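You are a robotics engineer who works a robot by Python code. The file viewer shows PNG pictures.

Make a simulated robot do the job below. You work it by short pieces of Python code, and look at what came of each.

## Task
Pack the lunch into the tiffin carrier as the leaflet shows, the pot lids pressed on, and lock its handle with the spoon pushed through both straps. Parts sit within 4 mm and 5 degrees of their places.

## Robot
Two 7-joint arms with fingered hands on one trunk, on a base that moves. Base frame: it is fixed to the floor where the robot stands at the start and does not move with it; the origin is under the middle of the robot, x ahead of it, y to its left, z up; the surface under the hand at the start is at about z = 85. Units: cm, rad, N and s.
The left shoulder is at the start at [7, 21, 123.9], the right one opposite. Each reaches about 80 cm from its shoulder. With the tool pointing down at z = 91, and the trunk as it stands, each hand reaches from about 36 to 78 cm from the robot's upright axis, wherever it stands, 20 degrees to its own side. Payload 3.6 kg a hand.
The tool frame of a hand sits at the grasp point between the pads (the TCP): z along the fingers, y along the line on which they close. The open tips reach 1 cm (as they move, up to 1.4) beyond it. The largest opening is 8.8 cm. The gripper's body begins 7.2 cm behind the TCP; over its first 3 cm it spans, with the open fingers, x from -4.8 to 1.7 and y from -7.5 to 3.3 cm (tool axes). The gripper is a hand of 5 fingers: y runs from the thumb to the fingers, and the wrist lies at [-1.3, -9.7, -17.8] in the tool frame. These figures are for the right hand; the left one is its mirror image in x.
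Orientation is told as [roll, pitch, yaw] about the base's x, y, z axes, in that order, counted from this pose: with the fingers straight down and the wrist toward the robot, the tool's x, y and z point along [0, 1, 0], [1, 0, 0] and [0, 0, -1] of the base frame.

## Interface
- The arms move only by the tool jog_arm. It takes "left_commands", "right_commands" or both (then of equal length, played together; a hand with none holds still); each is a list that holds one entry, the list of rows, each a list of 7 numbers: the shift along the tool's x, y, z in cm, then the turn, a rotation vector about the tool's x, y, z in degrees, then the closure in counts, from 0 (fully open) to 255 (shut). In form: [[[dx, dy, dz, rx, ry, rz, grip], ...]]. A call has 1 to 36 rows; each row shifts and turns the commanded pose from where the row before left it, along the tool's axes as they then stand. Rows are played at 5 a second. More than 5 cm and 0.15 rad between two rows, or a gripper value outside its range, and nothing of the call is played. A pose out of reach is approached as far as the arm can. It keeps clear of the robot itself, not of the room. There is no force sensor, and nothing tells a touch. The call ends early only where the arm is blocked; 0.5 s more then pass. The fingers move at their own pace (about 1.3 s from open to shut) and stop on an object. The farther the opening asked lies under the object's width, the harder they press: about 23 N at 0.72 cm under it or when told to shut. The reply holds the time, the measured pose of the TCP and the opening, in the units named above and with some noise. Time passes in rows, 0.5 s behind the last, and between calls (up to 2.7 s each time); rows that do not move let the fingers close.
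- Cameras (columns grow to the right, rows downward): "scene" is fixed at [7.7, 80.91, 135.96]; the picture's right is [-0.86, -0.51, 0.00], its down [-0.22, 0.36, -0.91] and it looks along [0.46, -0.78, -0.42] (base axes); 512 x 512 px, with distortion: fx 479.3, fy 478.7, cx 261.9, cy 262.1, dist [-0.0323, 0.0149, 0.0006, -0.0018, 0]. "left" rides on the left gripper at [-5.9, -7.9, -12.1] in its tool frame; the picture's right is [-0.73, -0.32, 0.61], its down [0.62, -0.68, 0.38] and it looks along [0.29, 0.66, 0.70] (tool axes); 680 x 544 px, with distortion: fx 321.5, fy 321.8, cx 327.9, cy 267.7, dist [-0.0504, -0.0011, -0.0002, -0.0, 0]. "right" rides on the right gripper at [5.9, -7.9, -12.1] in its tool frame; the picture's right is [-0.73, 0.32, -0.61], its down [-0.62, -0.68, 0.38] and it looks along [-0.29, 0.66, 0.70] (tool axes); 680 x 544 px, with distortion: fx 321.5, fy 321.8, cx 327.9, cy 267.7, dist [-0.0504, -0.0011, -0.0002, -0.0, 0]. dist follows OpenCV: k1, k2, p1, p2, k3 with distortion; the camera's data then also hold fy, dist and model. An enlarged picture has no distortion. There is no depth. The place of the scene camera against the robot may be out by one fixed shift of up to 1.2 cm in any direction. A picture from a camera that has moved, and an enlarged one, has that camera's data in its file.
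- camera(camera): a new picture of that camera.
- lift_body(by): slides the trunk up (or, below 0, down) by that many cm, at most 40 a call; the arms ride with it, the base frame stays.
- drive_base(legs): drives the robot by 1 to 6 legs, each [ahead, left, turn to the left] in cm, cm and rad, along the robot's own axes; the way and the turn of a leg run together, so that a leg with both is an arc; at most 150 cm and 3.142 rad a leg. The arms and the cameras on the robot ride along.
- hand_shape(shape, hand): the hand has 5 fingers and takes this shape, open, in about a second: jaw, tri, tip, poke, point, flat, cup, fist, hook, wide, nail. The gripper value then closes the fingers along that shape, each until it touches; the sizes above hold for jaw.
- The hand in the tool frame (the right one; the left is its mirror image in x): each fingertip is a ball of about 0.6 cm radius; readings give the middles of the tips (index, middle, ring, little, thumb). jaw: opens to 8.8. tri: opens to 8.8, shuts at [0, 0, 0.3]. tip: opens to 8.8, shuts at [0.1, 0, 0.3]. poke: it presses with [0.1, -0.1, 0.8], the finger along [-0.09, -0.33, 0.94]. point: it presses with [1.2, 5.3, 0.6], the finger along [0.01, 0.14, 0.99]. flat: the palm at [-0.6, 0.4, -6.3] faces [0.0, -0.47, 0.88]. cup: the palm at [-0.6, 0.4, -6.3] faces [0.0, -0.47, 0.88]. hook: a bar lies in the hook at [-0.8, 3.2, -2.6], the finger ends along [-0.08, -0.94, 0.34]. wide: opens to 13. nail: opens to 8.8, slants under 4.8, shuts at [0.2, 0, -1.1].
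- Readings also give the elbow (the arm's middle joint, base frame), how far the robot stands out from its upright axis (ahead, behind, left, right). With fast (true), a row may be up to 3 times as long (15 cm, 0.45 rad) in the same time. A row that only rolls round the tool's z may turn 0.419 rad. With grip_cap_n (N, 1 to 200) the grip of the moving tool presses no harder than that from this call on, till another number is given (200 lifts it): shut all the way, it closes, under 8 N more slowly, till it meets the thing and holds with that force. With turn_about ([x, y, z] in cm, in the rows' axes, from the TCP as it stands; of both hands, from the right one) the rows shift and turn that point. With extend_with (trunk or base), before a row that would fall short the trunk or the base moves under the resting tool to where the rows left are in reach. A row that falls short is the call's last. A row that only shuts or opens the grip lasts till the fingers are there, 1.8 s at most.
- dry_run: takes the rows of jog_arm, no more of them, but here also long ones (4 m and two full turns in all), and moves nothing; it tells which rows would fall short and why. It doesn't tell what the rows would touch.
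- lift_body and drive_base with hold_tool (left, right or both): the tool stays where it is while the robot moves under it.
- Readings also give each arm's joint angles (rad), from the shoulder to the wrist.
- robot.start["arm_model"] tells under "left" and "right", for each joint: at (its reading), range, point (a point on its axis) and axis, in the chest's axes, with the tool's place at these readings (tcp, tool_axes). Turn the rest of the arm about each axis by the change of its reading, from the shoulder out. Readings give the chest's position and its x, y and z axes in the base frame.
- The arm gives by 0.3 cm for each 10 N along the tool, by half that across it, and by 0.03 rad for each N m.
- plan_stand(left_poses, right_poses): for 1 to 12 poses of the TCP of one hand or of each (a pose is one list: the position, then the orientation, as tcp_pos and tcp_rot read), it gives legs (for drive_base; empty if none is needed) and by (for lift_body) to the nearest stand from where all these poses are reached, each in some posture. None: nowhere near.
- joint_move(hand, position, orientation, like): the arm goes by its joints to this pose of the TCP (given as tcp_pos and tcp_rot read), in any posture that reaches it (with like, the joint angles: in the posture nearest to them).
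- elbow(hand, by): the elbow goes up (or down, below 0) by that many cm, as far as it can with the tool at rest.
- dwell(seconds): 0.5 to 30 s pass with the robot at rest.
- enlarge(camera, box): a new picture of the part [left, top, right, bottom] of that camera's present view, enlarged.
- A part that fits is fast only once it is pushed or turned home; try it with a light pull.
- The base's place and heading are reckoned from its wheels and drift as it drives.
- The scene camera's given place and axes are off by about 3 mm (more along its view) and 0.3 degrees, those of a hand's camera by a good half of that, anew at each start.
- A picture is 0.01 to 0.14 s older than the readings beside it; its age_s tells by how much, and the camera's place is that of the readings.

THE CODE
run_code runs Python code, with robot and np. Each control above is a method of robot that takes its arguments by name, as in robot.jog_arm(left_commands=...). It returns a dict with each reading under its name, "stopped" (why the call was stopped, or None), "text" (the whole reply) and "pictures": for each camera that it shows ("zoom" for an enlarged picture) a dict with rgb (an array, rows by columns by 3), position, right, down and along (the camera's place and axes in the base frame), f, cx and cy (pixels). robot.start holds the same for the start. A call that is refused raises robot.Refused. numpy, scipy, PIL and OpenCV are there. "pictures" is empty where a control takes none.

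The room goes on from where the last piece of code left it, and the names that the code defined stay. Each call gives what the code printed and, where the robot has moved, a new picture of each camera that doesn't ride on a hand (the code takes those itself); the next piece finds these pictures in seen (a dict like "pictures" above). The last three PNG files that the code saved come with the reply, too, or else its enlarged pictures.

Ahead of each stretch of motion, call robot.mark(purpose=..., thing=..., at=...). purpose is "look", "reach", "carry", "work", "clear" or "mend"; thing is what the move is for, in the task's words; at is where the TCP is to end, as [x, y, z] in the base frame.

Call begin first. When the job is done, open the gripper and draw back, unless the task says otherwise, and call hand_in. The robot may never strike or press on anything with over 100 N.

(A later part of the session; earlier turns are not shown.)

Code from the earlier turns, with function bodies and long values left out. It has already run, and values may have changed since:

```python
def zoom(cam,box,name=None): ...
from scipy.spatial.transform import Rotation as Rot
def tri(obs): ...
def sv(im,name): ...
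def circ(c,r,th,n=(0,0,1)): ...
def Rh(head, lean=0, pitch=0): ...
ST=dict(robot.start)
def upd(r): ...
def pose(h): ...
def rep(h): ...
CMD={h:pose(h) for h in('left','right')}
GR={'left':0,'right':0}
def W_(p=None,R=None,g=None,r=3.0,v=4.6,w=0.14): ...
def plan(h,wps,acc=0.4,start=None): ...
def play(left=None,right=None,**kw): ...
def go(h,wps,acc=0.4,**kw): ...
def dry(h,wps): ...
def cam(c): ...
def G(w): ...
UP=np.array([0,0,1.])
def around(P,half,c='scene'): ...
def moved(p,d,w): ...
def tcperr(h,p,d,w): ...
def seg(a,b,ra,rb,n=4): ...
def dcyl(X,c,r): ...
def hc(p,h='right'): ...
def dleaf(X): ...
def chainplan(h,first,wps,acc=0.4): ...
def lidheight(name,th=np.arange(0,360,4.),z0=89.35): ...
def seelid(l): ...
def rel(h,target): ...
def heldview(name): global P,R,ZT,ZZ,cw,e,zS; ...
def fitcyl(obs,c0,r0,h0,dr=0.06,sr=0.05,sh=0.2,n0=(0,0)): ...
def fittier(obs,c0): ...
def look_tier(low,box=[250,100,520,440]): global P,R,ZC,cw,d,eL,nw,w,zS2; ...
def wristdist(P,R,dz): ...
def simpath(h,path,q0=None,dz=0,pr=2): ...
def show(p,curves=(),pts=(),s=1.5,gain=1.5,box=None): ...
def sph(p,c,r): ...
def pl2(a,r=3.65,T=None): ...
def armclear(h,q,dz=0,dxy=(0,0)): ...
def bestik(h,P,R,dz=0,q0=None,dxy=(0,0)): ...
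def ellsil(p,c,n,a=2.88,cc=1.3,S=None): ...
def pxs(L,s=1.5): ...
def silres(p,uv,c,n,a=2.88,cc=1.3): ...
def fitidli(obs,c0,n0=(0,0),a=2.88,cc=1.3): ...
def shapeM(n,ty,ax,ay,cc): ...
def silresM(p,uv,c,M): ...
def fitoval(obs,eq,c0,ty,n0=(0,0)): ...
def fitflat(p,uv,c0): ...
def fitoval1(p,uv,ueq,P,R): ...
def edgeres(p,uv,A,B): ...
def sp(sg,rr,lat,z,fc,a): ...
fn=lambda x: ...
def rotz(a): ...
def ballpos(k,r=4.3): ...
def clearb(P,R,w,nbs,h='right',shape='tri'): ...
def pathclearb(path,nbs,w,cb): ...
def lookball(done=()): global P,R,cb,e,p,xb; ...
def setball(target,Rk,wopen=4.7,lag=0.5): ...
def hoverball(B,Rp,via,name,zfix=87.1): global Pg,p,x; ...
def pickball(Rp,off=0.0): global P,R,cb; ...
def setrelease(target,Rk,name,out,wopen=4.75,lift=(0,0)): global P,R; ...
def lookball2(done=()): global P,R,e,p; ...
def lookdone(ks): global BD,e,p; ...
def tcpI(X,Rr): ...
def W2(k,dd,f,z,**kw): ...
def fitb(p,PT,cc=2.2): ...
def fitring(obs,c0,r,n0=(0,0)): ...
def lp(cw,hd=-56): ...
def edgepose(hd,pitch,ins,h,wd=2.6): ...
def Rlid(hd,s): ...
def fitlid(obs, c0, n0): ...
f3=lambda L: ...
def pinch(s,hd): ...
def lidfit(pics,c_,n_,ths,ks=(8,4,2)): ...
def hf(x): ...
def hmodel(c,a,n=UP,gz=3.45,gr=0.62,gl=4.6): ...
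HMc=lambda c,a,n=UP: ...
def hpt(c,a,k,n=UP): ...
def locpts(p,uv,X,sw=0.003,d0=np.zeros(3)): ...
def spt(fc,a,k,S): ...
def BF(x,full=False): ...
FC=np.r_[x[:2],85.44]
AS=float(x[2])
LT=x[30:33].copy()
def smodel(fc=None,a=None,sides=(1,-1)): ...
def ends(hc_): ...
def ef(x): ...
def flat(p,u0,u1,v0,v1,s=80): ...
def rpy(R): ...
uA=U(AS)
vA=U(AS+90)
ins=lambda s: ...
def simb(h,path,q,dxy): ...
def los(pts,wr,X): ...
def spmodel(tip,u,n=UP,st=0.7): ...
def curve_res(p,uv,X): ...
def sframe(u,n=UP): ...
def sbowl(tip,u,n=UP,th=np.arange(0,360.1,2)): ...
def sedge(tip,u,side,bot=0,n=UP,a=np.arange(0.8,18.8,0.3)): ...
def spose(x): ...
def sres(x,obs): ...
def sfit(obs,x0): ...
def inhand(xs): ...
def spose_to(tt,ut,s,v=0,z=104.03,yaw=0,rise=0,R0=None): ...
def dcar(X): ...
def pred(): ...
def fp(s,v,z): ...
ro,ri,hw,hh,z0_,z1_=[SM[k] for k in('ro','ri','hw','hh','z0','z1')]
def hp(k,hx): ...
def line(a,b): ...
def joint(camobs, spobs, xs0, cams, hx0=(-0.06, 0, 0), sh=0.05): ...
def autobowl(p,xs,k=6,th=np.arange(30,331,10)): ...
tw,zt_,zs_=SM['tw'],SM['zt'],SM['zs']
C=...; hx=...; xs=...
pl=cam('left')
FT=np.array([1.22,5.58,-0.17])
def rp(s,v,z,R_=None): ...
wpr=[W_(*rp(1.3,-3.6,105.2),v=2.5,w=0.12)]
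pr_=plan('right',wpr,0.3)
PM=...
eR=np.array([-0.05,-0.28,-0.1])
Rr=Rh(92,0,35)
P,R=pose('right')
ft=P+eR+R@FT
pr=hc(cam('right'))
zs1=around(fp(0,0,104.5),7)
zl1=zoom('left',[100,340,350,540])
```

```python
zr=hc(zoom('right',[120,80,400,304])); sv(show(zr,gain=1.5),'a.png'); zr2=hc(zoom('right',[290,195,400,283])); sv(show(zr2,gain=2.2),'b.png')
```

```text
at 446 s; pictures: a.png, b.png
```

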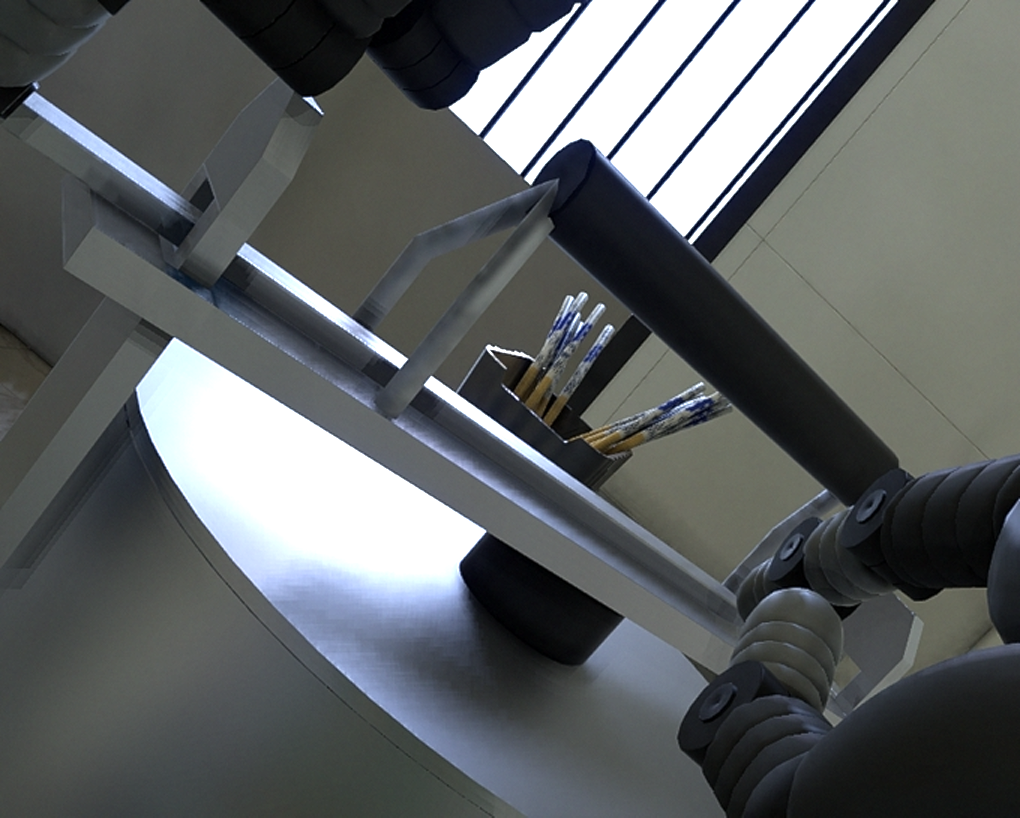

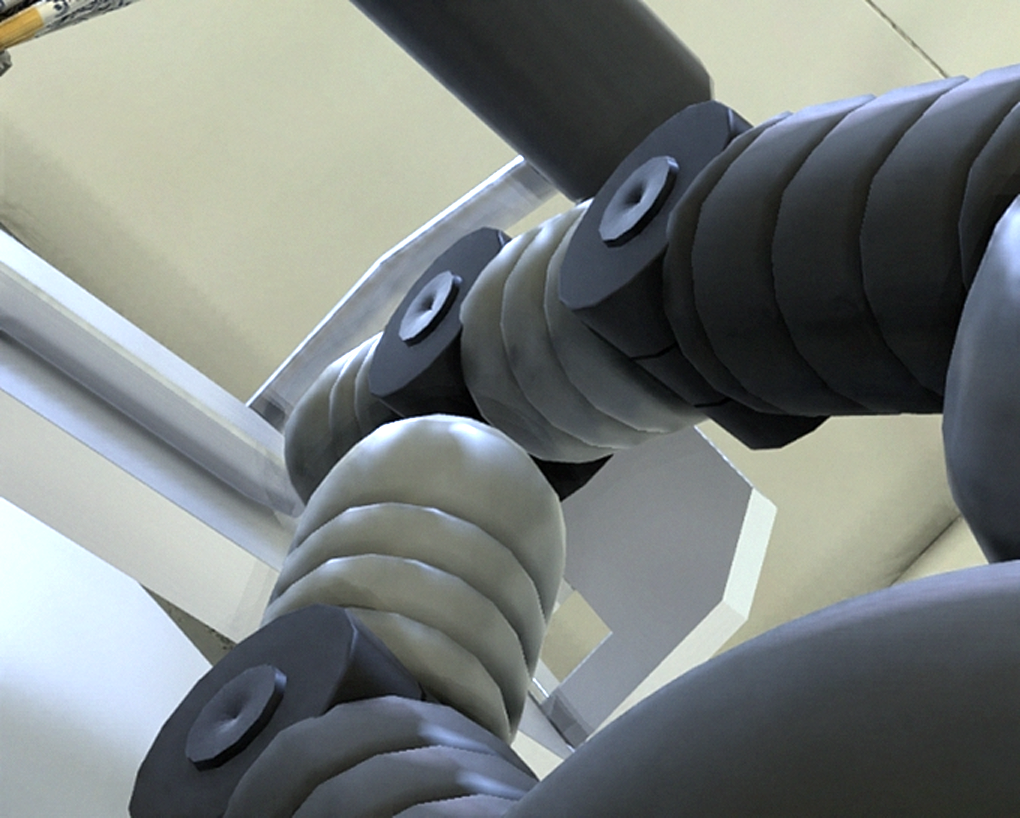

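```python
camobs=[('r',zr,'h',pxs([(96,226),(64,267)]),[('L',-1,'W',-1),('L',-1,'W',-1,1)]),('r',zr,'pt',pxs([(324,114),(292,177),(261,157)]),[fp(-ri,-tw,zt_),fp(-ri,-hw,zs_),fp(-ro,-hw,zs_)]),
('r',zr2,'pt',pxs([(754,488),(776,510),(722,600),(745,620),(612,633)]),[fp(ri,-tw,zt_),fp(ro,-tw,zt_),fp(ri,-hw,zs_),fp(ro,-hw,zs_),fp(ri,-hh,z1_)]),
('r',zr,'c',pxs([(137,390),(165,470),(240,570),(340,672),(450,762),(520,815)]),circ(LT,7.06,np.arange(0,361,2.)))]
_,CR,_=joint(camobs,[],xs,{'r':(np.zeros(3),np.zeros(3))},hx0=hx,sh=0.01)
zrm=moved(zr2,*CR['r']); X,res=tri([(zs1,pxs([(411,436)],2)[0]),(zrm,pxs([(372,450)])[0])])
def svz(X): q=X-np.r_[FC[:2],0]; return np.array([q@uA,q@vA,X[2]])
print(svz(X),res); P,R=pose('right'); ftm=P+tcperr('right',zr,*CR['r'])+R@np.array(ST['right_fingertips'][0]); print(svz(ftm))
sv(show(zrm,[sph(zrm,X,0.6),sph(zrm,ftm,0.6),smodel(sides=(1,))],gain=2.2),'a.png')
```

```text
tip s -0.22 v 0.09 ztop 104.00 | yaw -0.02 rise -0.53 roll 3.7 | sd [1. 1. 1. 1. 1. 1.] handle [-0.08  0.02  0.04] rms 0.64 max 2.1
r [-0.06 -0.18 -0.23] [-0.03 -0.01 -0.03]
[  1.41  -3.14 104.8 ] [0. 0.]
[  1.3   -3.4  104.83]
at 446 s; pictures: a.png
```

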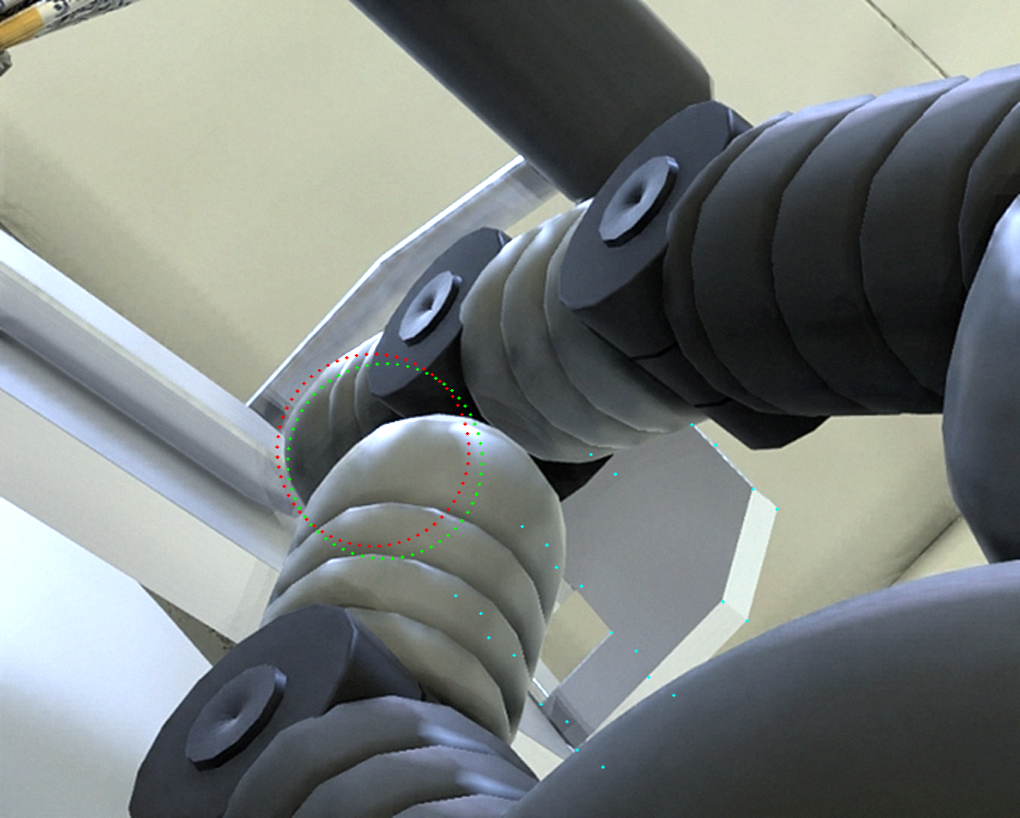

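```python
Pc,Rc=CMD['right']; dlt=fp(1.4,-0.2,104.62)-fp(1.38,-3.2,104.8)
offR=X-(Pc+Rc@np.array(ST['right_fingertips'][0]))
Y=Pc+dlt+offR+PM[:,:3]@Rc.T; print(np.round(dcar(Y)[8:]-PM[8:,3],1))
go('right',[W_(Pc+dlt,Rc,v=0.9)],acc=0.2)
zs1=around(fp(0,0,104.5),7); sv(show(zs1,s=2),'b.png'); zr=hc(zoom('right',[200,140,440,332])); sv(show(zr,gain=2),'a.png')
zl1=zoom('left',[100,340,350,540]); sv(show(zl1,gain=1.5),'c.png')
```

```text
[4.5 3.2 2.  1.2 1.2 1.5 1.6 1.6 1.2 0.7 2.5 1.6 2.6 3.1 1.6 2.8 3.1 1.7 3.2]
right 4 rows; meas [ 56.08  -6.29 101.81] err [-0.15  0.17  0.03] rot err [0.29 0.24 0.12] w 0.0 t 447.5
at 447 s; pictures: scene, b.png, a.png, c.png
```

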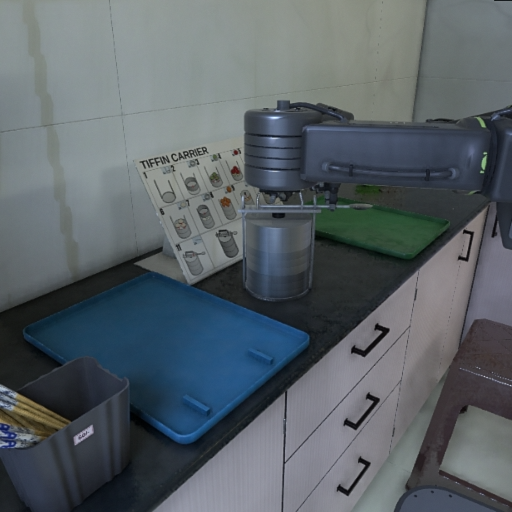

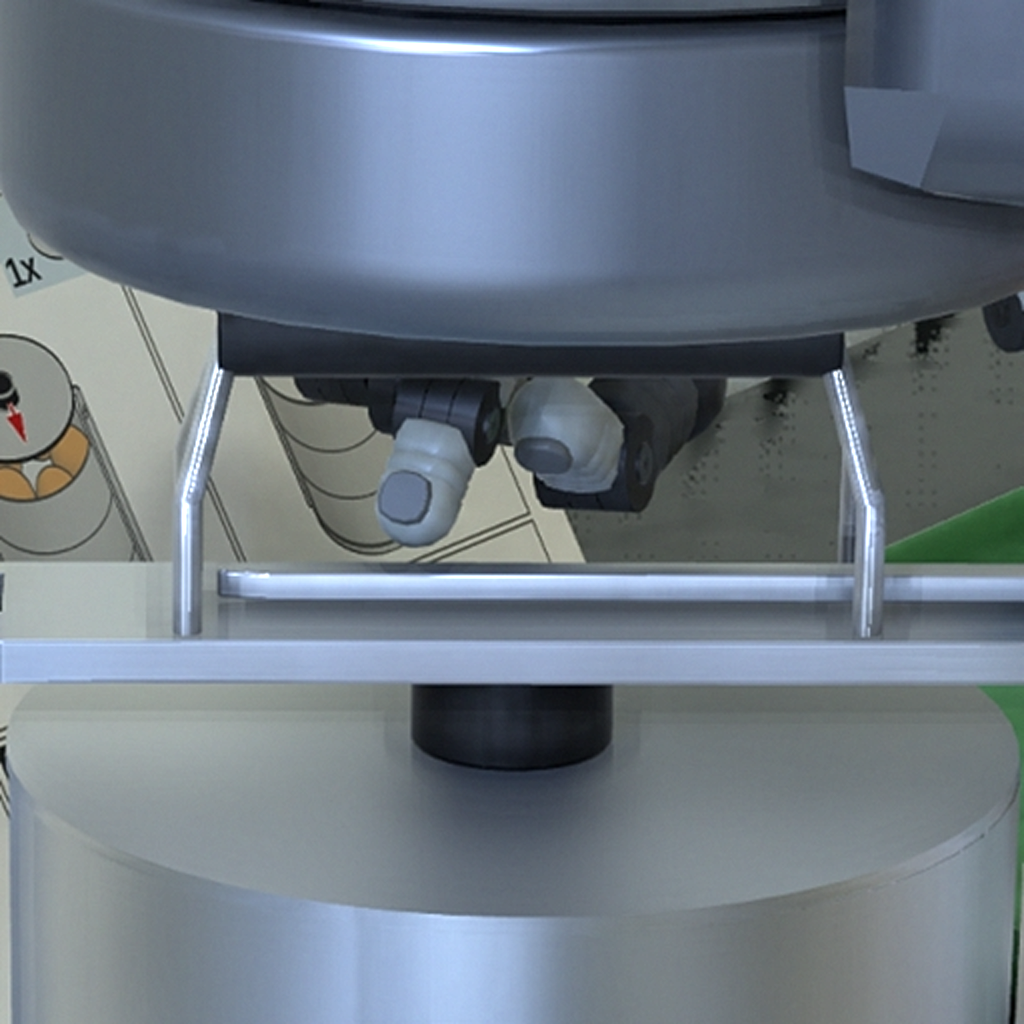

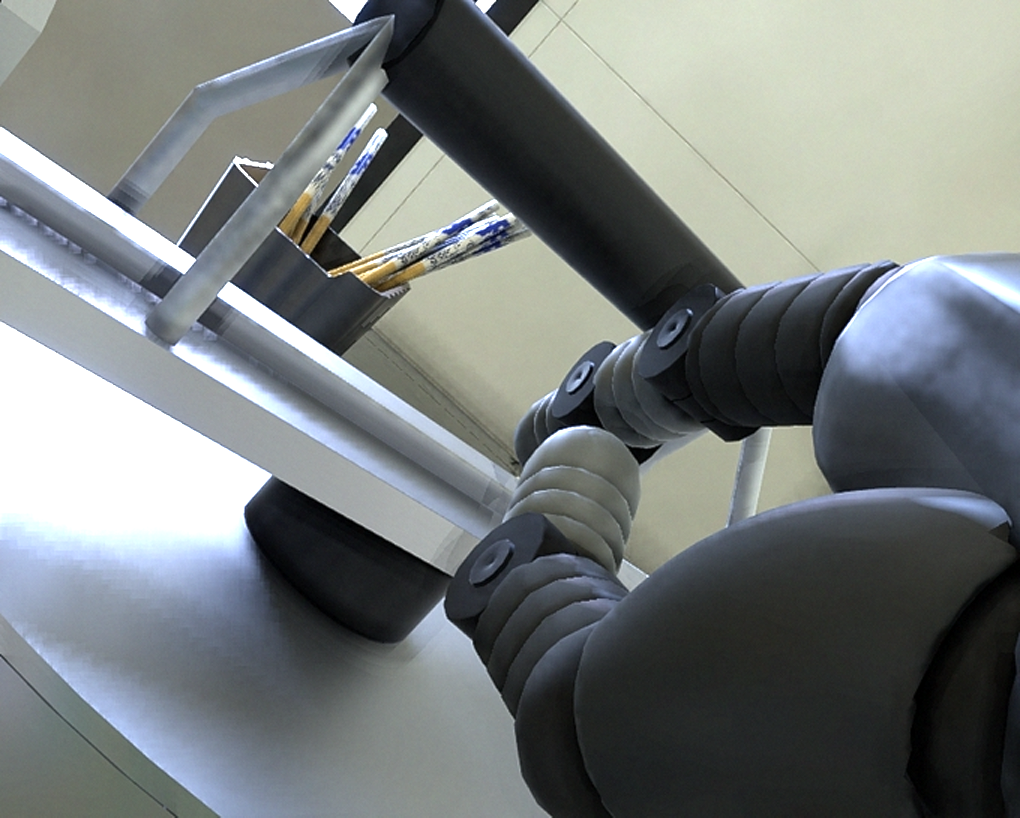

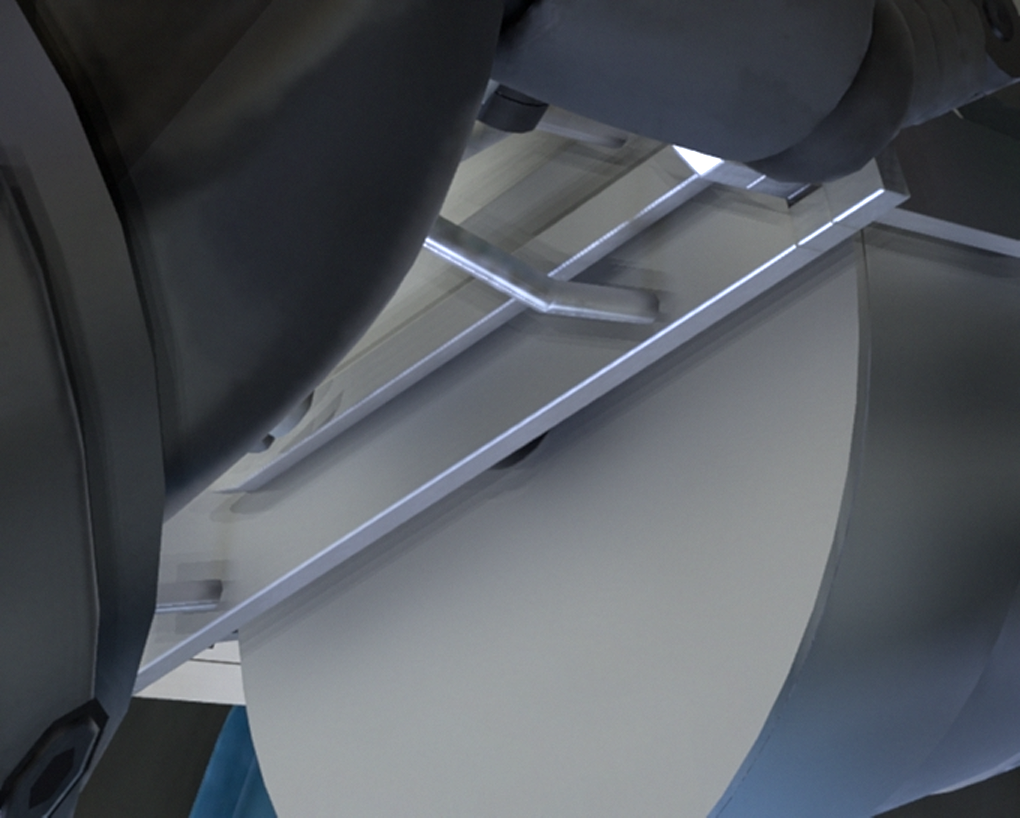

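```python
Pc,Rc=CMD['left']; t0=np.array([0,0,0.7]); c0=Pc+Rc@t0; Rb=Rh(AS-90,0,0)
Pb=c0-6.05*uA-0.08*UP-Rb@t0; print(Pb,np.degrees(Rot.from_matrix(Rb@Rc.T).as_rotvec()))
robot.mark(purpose='reach',thing='spoon bowl',at=[float(x) for x in Pb])
Pr,Rr_=CMD['right']
pl_=[(Pc,Rc,G(1.7))]*3
pl_=chainplan('left',pl_,[W_(Pc-0.6*uA,Rc,G(4.5),v=0.4,r=0.2),W_(Pb,Rb,G(4.5),v=1.1)],0.2)
print(len(pl_))
play(left=pl_,right=[(Pr-0.18*UP,Rr_,GR['right'])]); print(ST['left_fingertips'])
zl=zoom('left',[100,190,580,544]); zs1=around(fp(-7,0,104.5),14); zr=hc(zoom('right',[0,0,400,320]))
sv(show(zl,gain=1.5),'a.png'); sv(show(zs1,s=2),'b.png'); sv(show(zr,gain=1.6),'c.png')
```

```text
[ 38.83 -11.59 104.08] [ 2.35 -4.23 -0.02]
11
left 11 rows; meas [ 38.82 -11.6  104.01] err [-0.01 -0.01 -0.07] rot err [ 0.24  0.27 -0.15] w 4.48 t 450.1
right 11 rows; meas [ 56.07  -6.31 101.67] err [-0.16  0.15  0.07] rot err [0.28 0.34 0.25] w 0.0 t 450.1
[[-0.74, 2.8, 0.38], [0.68, 2.81, 0.32], [2.09, -0.59, -4.65], [3.11, -0.65, -5.15], [-0.06, -2.91, 0.26]]
at 450 s; pictures: scene, a.png, b.png, c.png
```

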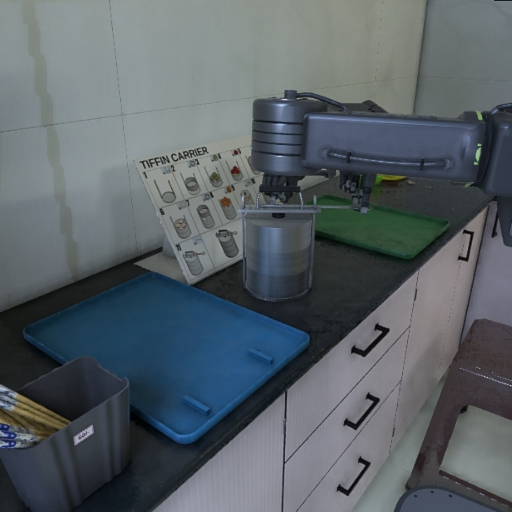

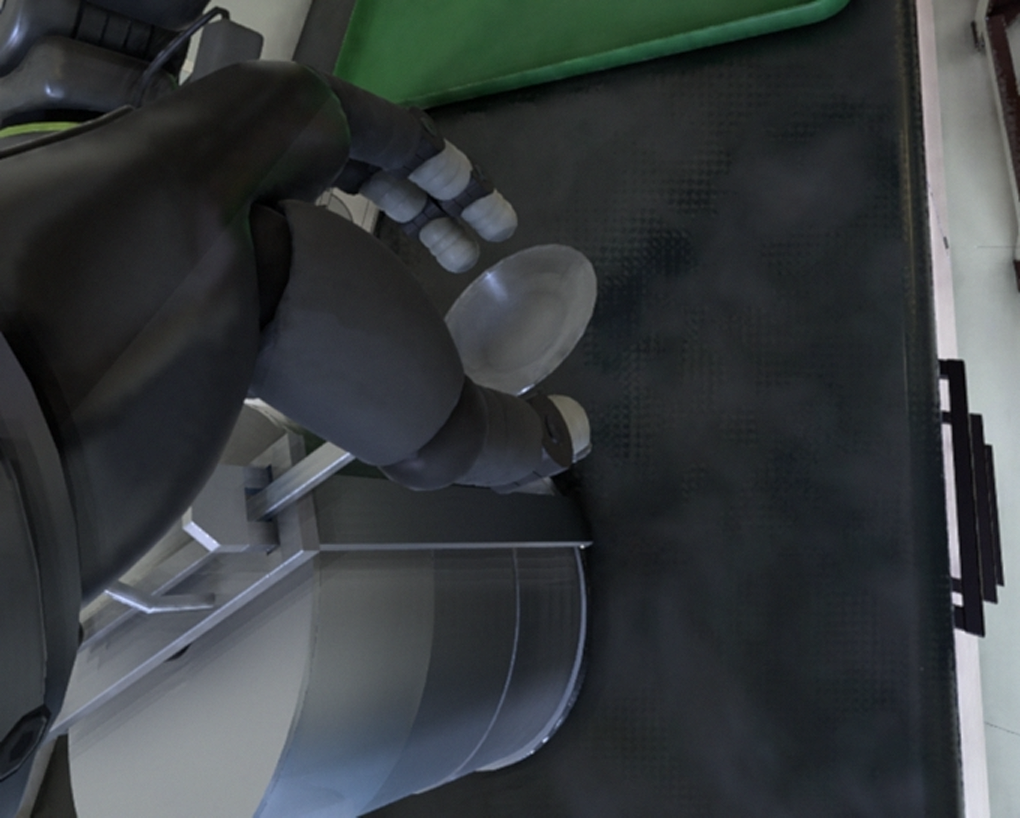

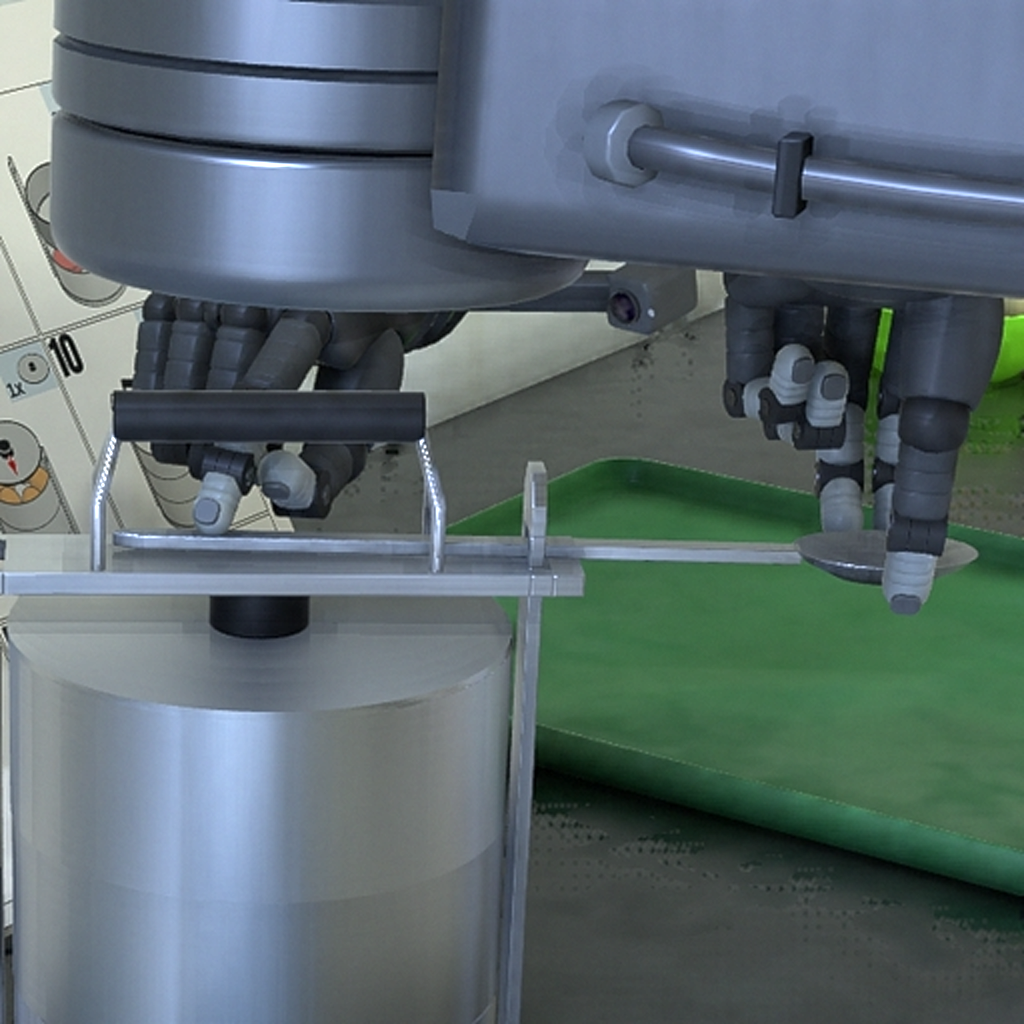

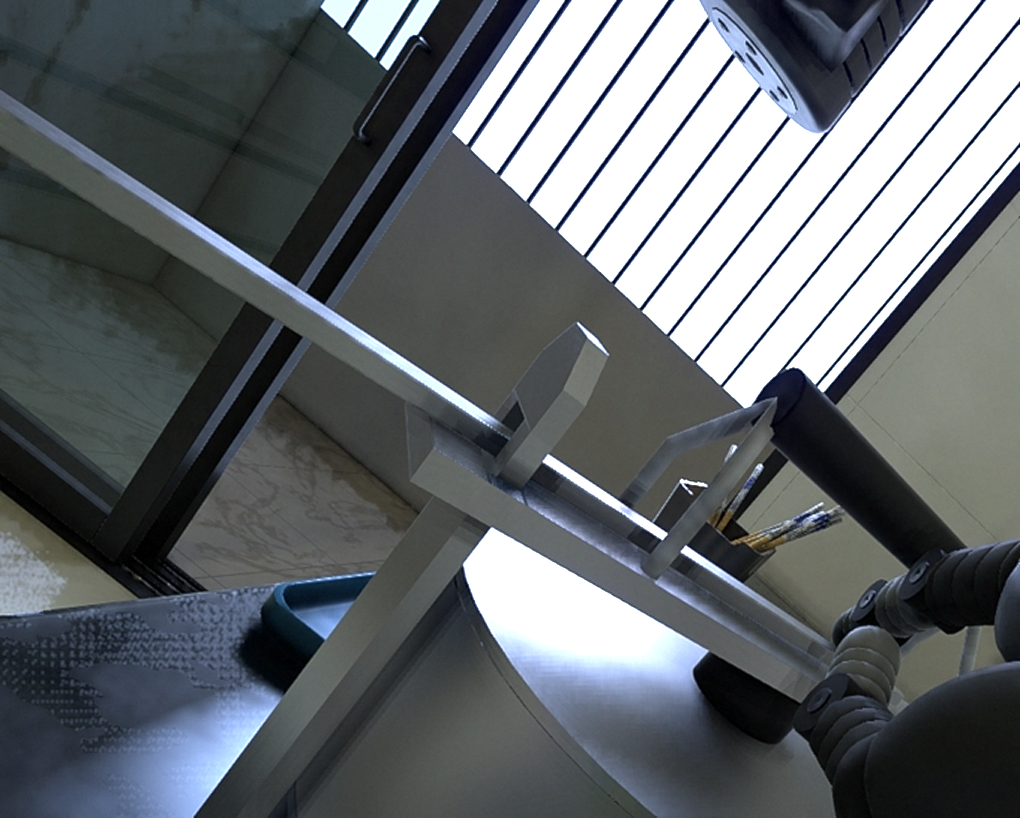

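```python
zl1=zoom('left',[120,400,300,544]); zl2=zoom('left',[270,250,420,410]); zb=around(fp(-17.3,0,103.8),4.2); za=around(fp(3,0,104),5)
sv(show(zl1,gain=1.6),'a.png'); sv(show(zl2,gain=1.8),'b.png'); sv(show(zb,s=2),'c.png')
```

```text
at 450 s; pictures: a.png, b.png, c.png
```

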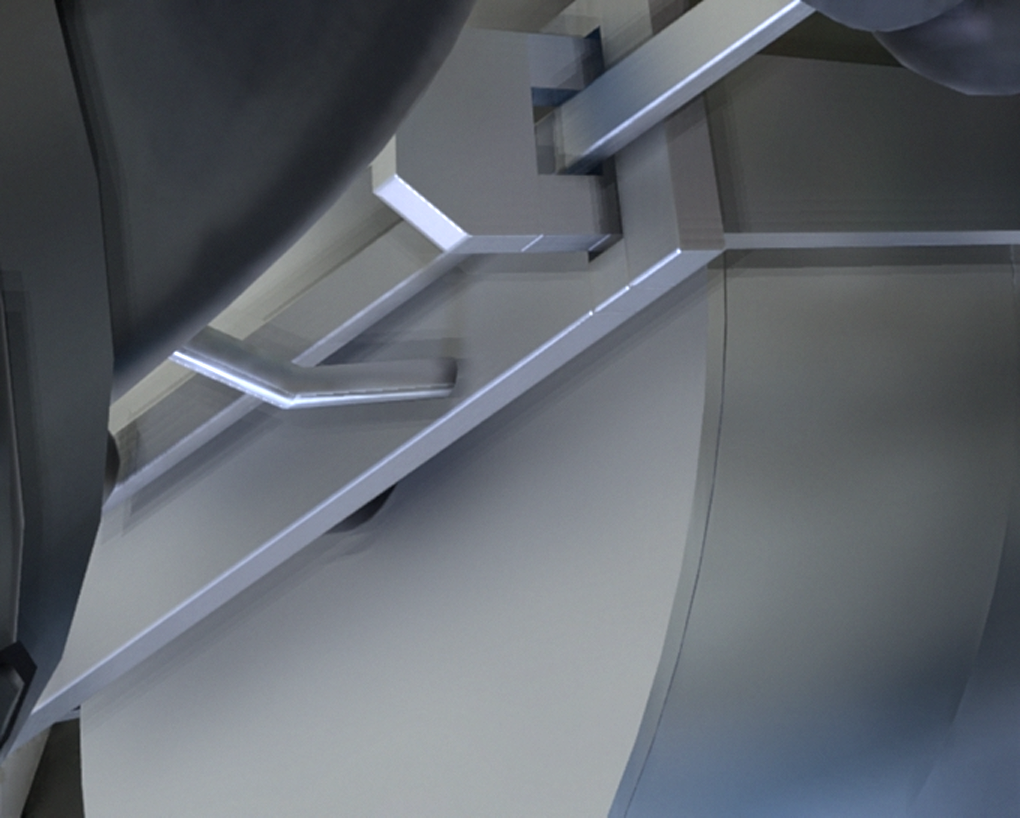

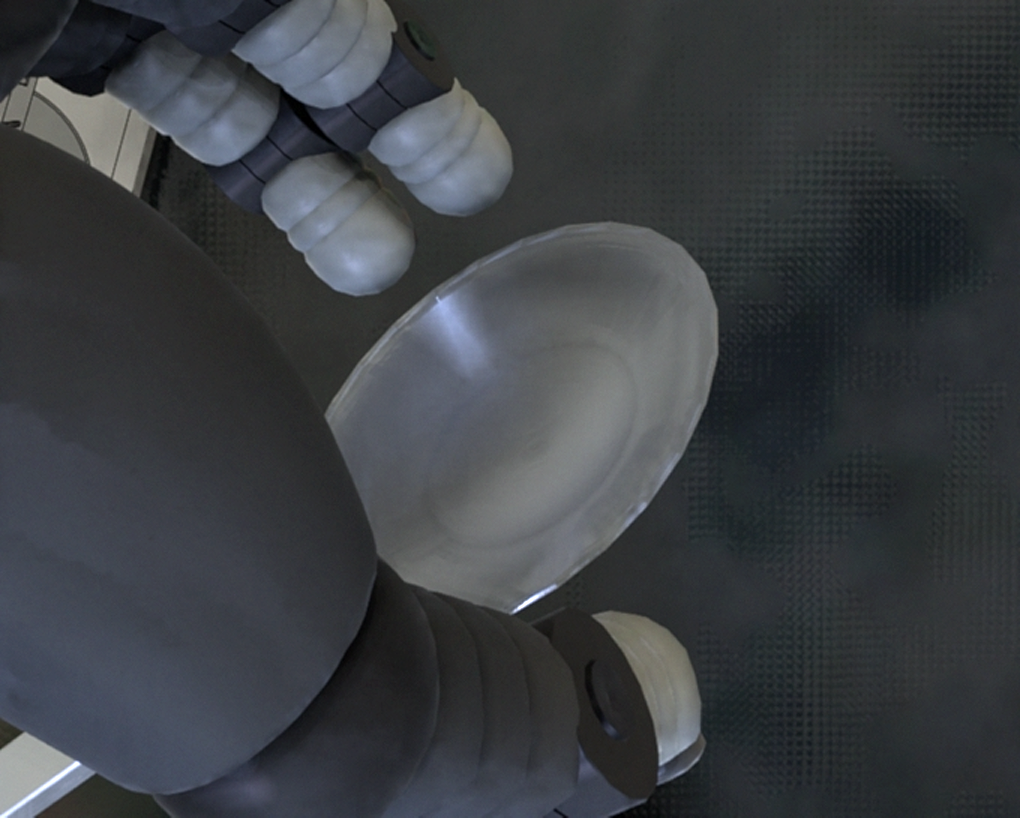

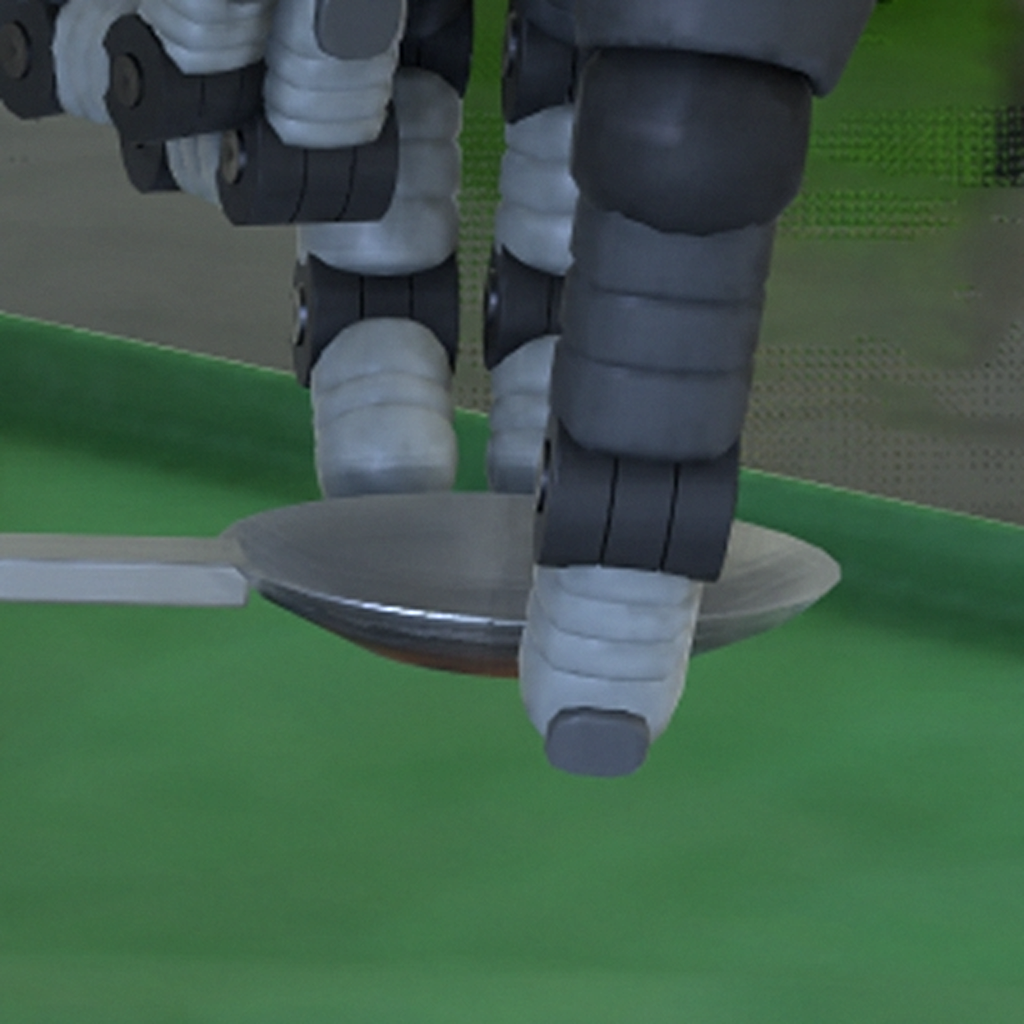

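```python
sv(show(za,s=2),'a.png')
```

```text
at 450 s; pictures: a.png
```

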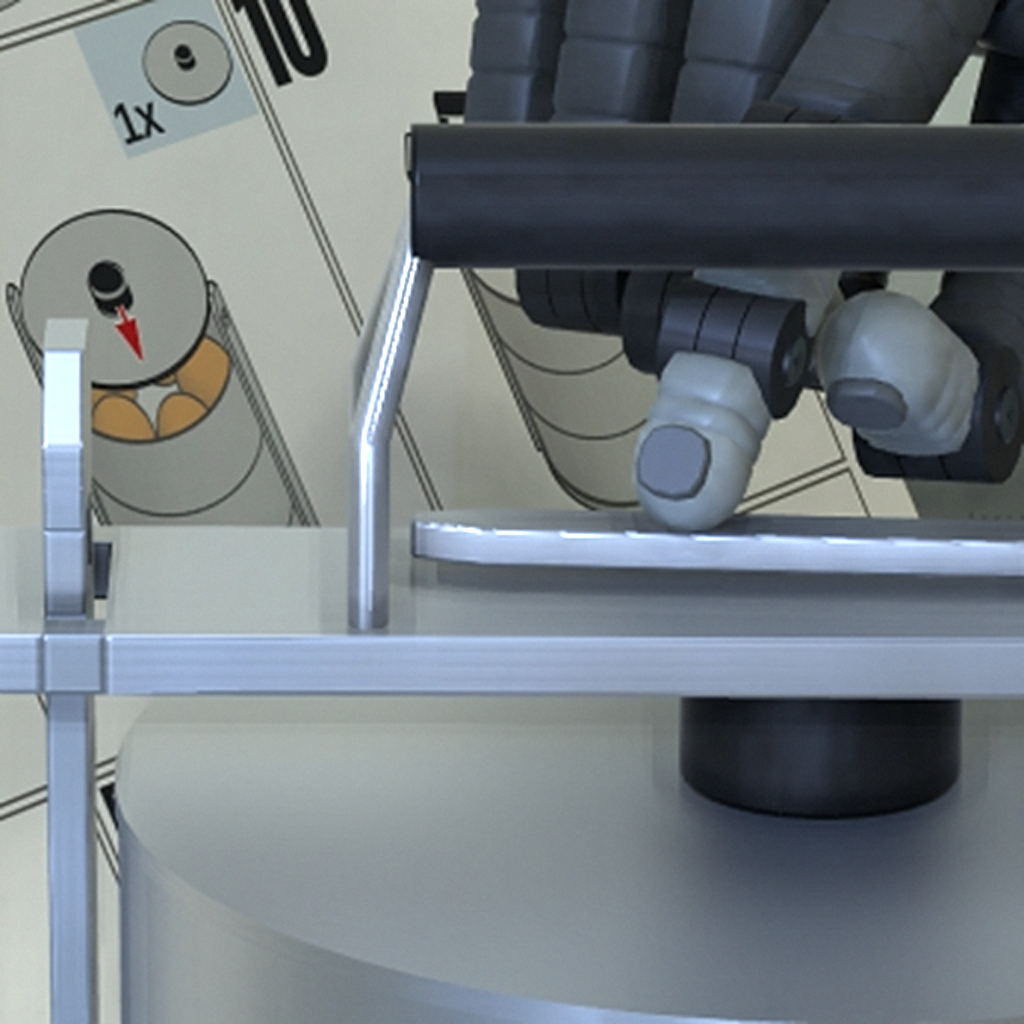

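```python
camobs=[('l',zl1,'pt',pxs([(531,87),(538,175),(545,234),(521,251),(470,236),(445,252),(396,173),(374,191)]),[fp(-ro,-hh,z1_),fp(-ro,hh,z1_),fp(-ro,hw,z1_),fp(-ri,hw,z1_),fp(-ro,hw,zs_),fp(-ri,hw,zs_),fp(-ro,tw,zt_),fp(-ri,tw,zt_)]),
('l',zl1,'h',pxs([(680,249),(724,250),(629,286),(590,314),(623,236),(589,261),(600,27)]),[('L',-1,'W',1),('L',-1,'W',1,1),('So',-1,'W',1),('Si',-1,'W',1),('So',-1,'Sw',1),('Si',-1,'Sw',1),('So',-1,'Sw',-1)]),
('l',zl1,'c',pxs([(730,233),(1015,231)]),line(fp(-ro,hw,85),fp(-ro,hw,105))),('l',zl1,'c',pxs([(60,691),(300,520)]),line(fp(-8,1.73,103.41),fp(8,1.73,103.41))),('l',zl,'pt',pxs([(593,543)]),[fp(-ro,hw,84.95)])]
spobs=[('s',za,'pt',pxs([(413,522),(413,556)],2),[(0,.13,0),(0,.13,-.37)]),('s',za,'e',pxs([(520,509),(1020,521)],2),-1,0),('s',za,'e',pxs([(520,528),(1020,541)],2),1,0),('s',za,'e',pxs([(520,563),(1020,576)],2),1,1),
('s',zb,'bowl',pxs([(222,535),(270,510),(350,496),(450,492),(760,527),(820,550),(841,572),(810,597),(720,618),(500,620),(400,611),(300,592)],2)),('s',zb,'e',pxs([(10,533)],2),-1,0),('s',zb,'e',pxs([(10,559)],2),1,0),('s',zb,'e',pxs([(10,601)],2),1,1),
('l',zl1,'e',pxs([(590,150),(798,2),(320,341),(430,262),(150,463)]),1,0),('l',zl1,'e',pxs([(570,99),(700,4)]),-1,0),
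('l',zl2,'bowl',pxs([(328,412),(380,338),(460,272),(530,236),(600,222),(660,232),(705,272),(718,340),(700,415),(655,496),(590,562),(520,608)]))]
xs,C,hx=joint(camobs,spobs,np.r_[fp(4.05,0,104.05),AS,1.2,0],{'l':C['l']})
tip,u_,n_=spose(xs); z2m=moved(zl2,*C['l']); bc=tip-21.42*u_; print('bowl centre',svz(bc))
P,R=pose('left'); e_=tcperr('left',zl2,*C['l']); tp=P+e_+np.array(ST['left_fingertips'])[[0,1,4]]@R.T; print([svz(t) for t in tp])
TP=[]
for us,ul in zip(pxs([(556,468),(387,467),(602,678)],2),pxs([(460,163),(360,241),(625,686)])):
    X,res=tri([(zb,us),(z2m,ul)]); TP.append(X); print(svz(X),res)
sv(show(z2m,spmodel(tip,u_,n_)[1:]+[sph(z2m,t,0.58) for t in TP],gain=1.8),'a.png'); sv(show(zb,spmodel(tip,u_,n_)[1:]+[sph(zb,t,0.58) for t in TP],s=2),'b.png')
```

```text
tip s 4.13 v -0.21 ztop 104.00 | yaw -0.84 rise 1.09 roll 0.1 | sd [0.03 0.04 0.04 0.15 0.13 0.48] handle [-0.06  0.   -0.  ] rms 0.59 max 2.3
l [-0.3  -0.04 -0.22] [-0.13 -0.3   0.19]
bowl centre [-17.28   0.1  103.6 ]
[array([-18.13,  -2.86, 103.45]), array([-16.71,  -2.87, 103.51]), array([-17.43,   2.85, 103.6 ])]
[-18.1   -2.84 103.42] [0. 0.]
[-16.65  -2.88 103.43] [0.02 0.02]
[-17.39   2.82 103.46] [0.02 0.02]
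at 450 s; pictures: a.png, b.png
```

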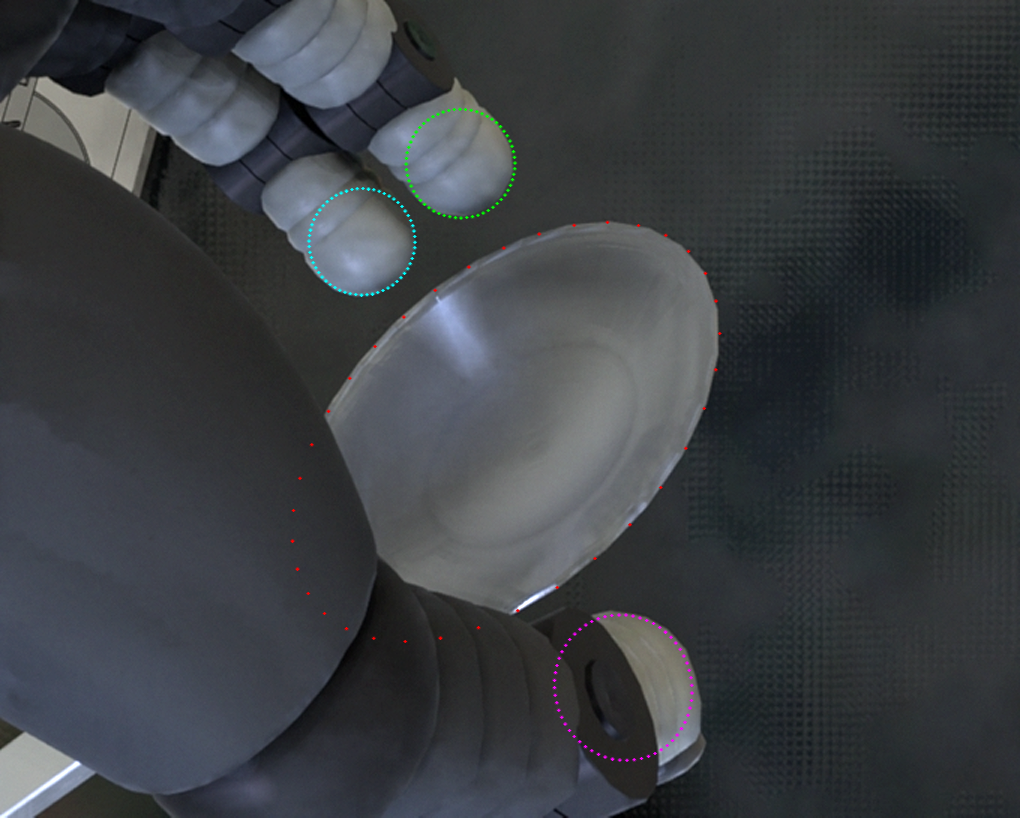

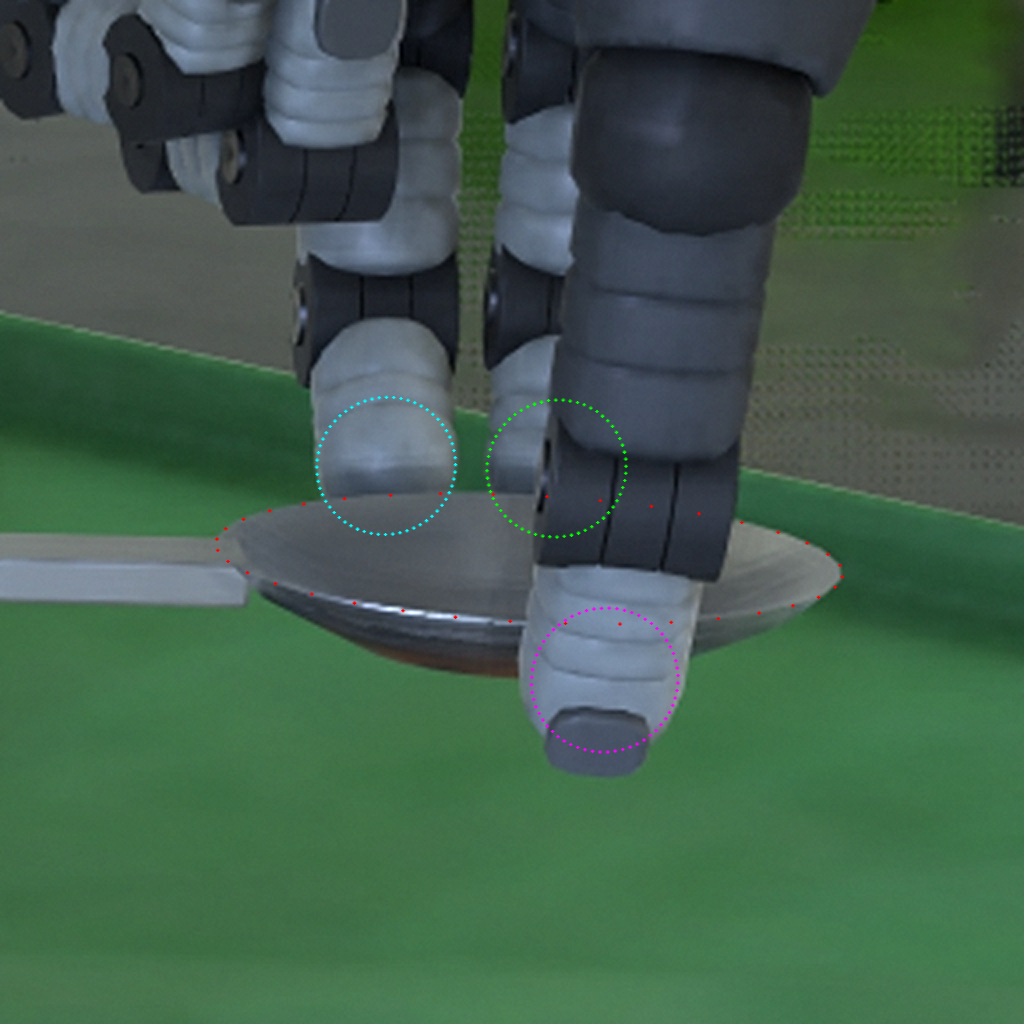

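```python
Pc,Rc=CMD['left']; Pn=Pc+0.1*uA+0.1*vA+0.08*UP
play(left=[(Pn,Rc,G(4.0)),(Pn,Rc,G(2.4)),(Pn,Rc,G(2.4))],grip_cap_n=6); print(ST['left_fingertips'])
zl1=zoom('left',[120,400,300,544]); zl2=zoom('left',[270,250,420,410]); zb=around(fp(-17.3,0,103.8),4.2); za=around(fp(3,0,104),5)
sv(show(zl1,gain=1.6),'a.png'); sv(show(zl2,gain=1.8),'b.png'); sv(np.hstack([show(za,s=1.5),show(zb,s=1.5)]),'c.png')
```

```text
left 3 rows; meas [ 38.75 -11.38 104.06] err [-0.11  0.08 -0.1 ] rot err [ 0.24  0.27 -0.15] w 2.11 t 452.0
[[-0.72, 1.42, 0.21], [0.77, 1.48, 0.2], [2.14, -0.67, -5.26], [3.01, -0.65, -5.72], [0.03, -1.4, 0.13]]
at 452 s; pictures: scene, a.png, b.png, c.png
```

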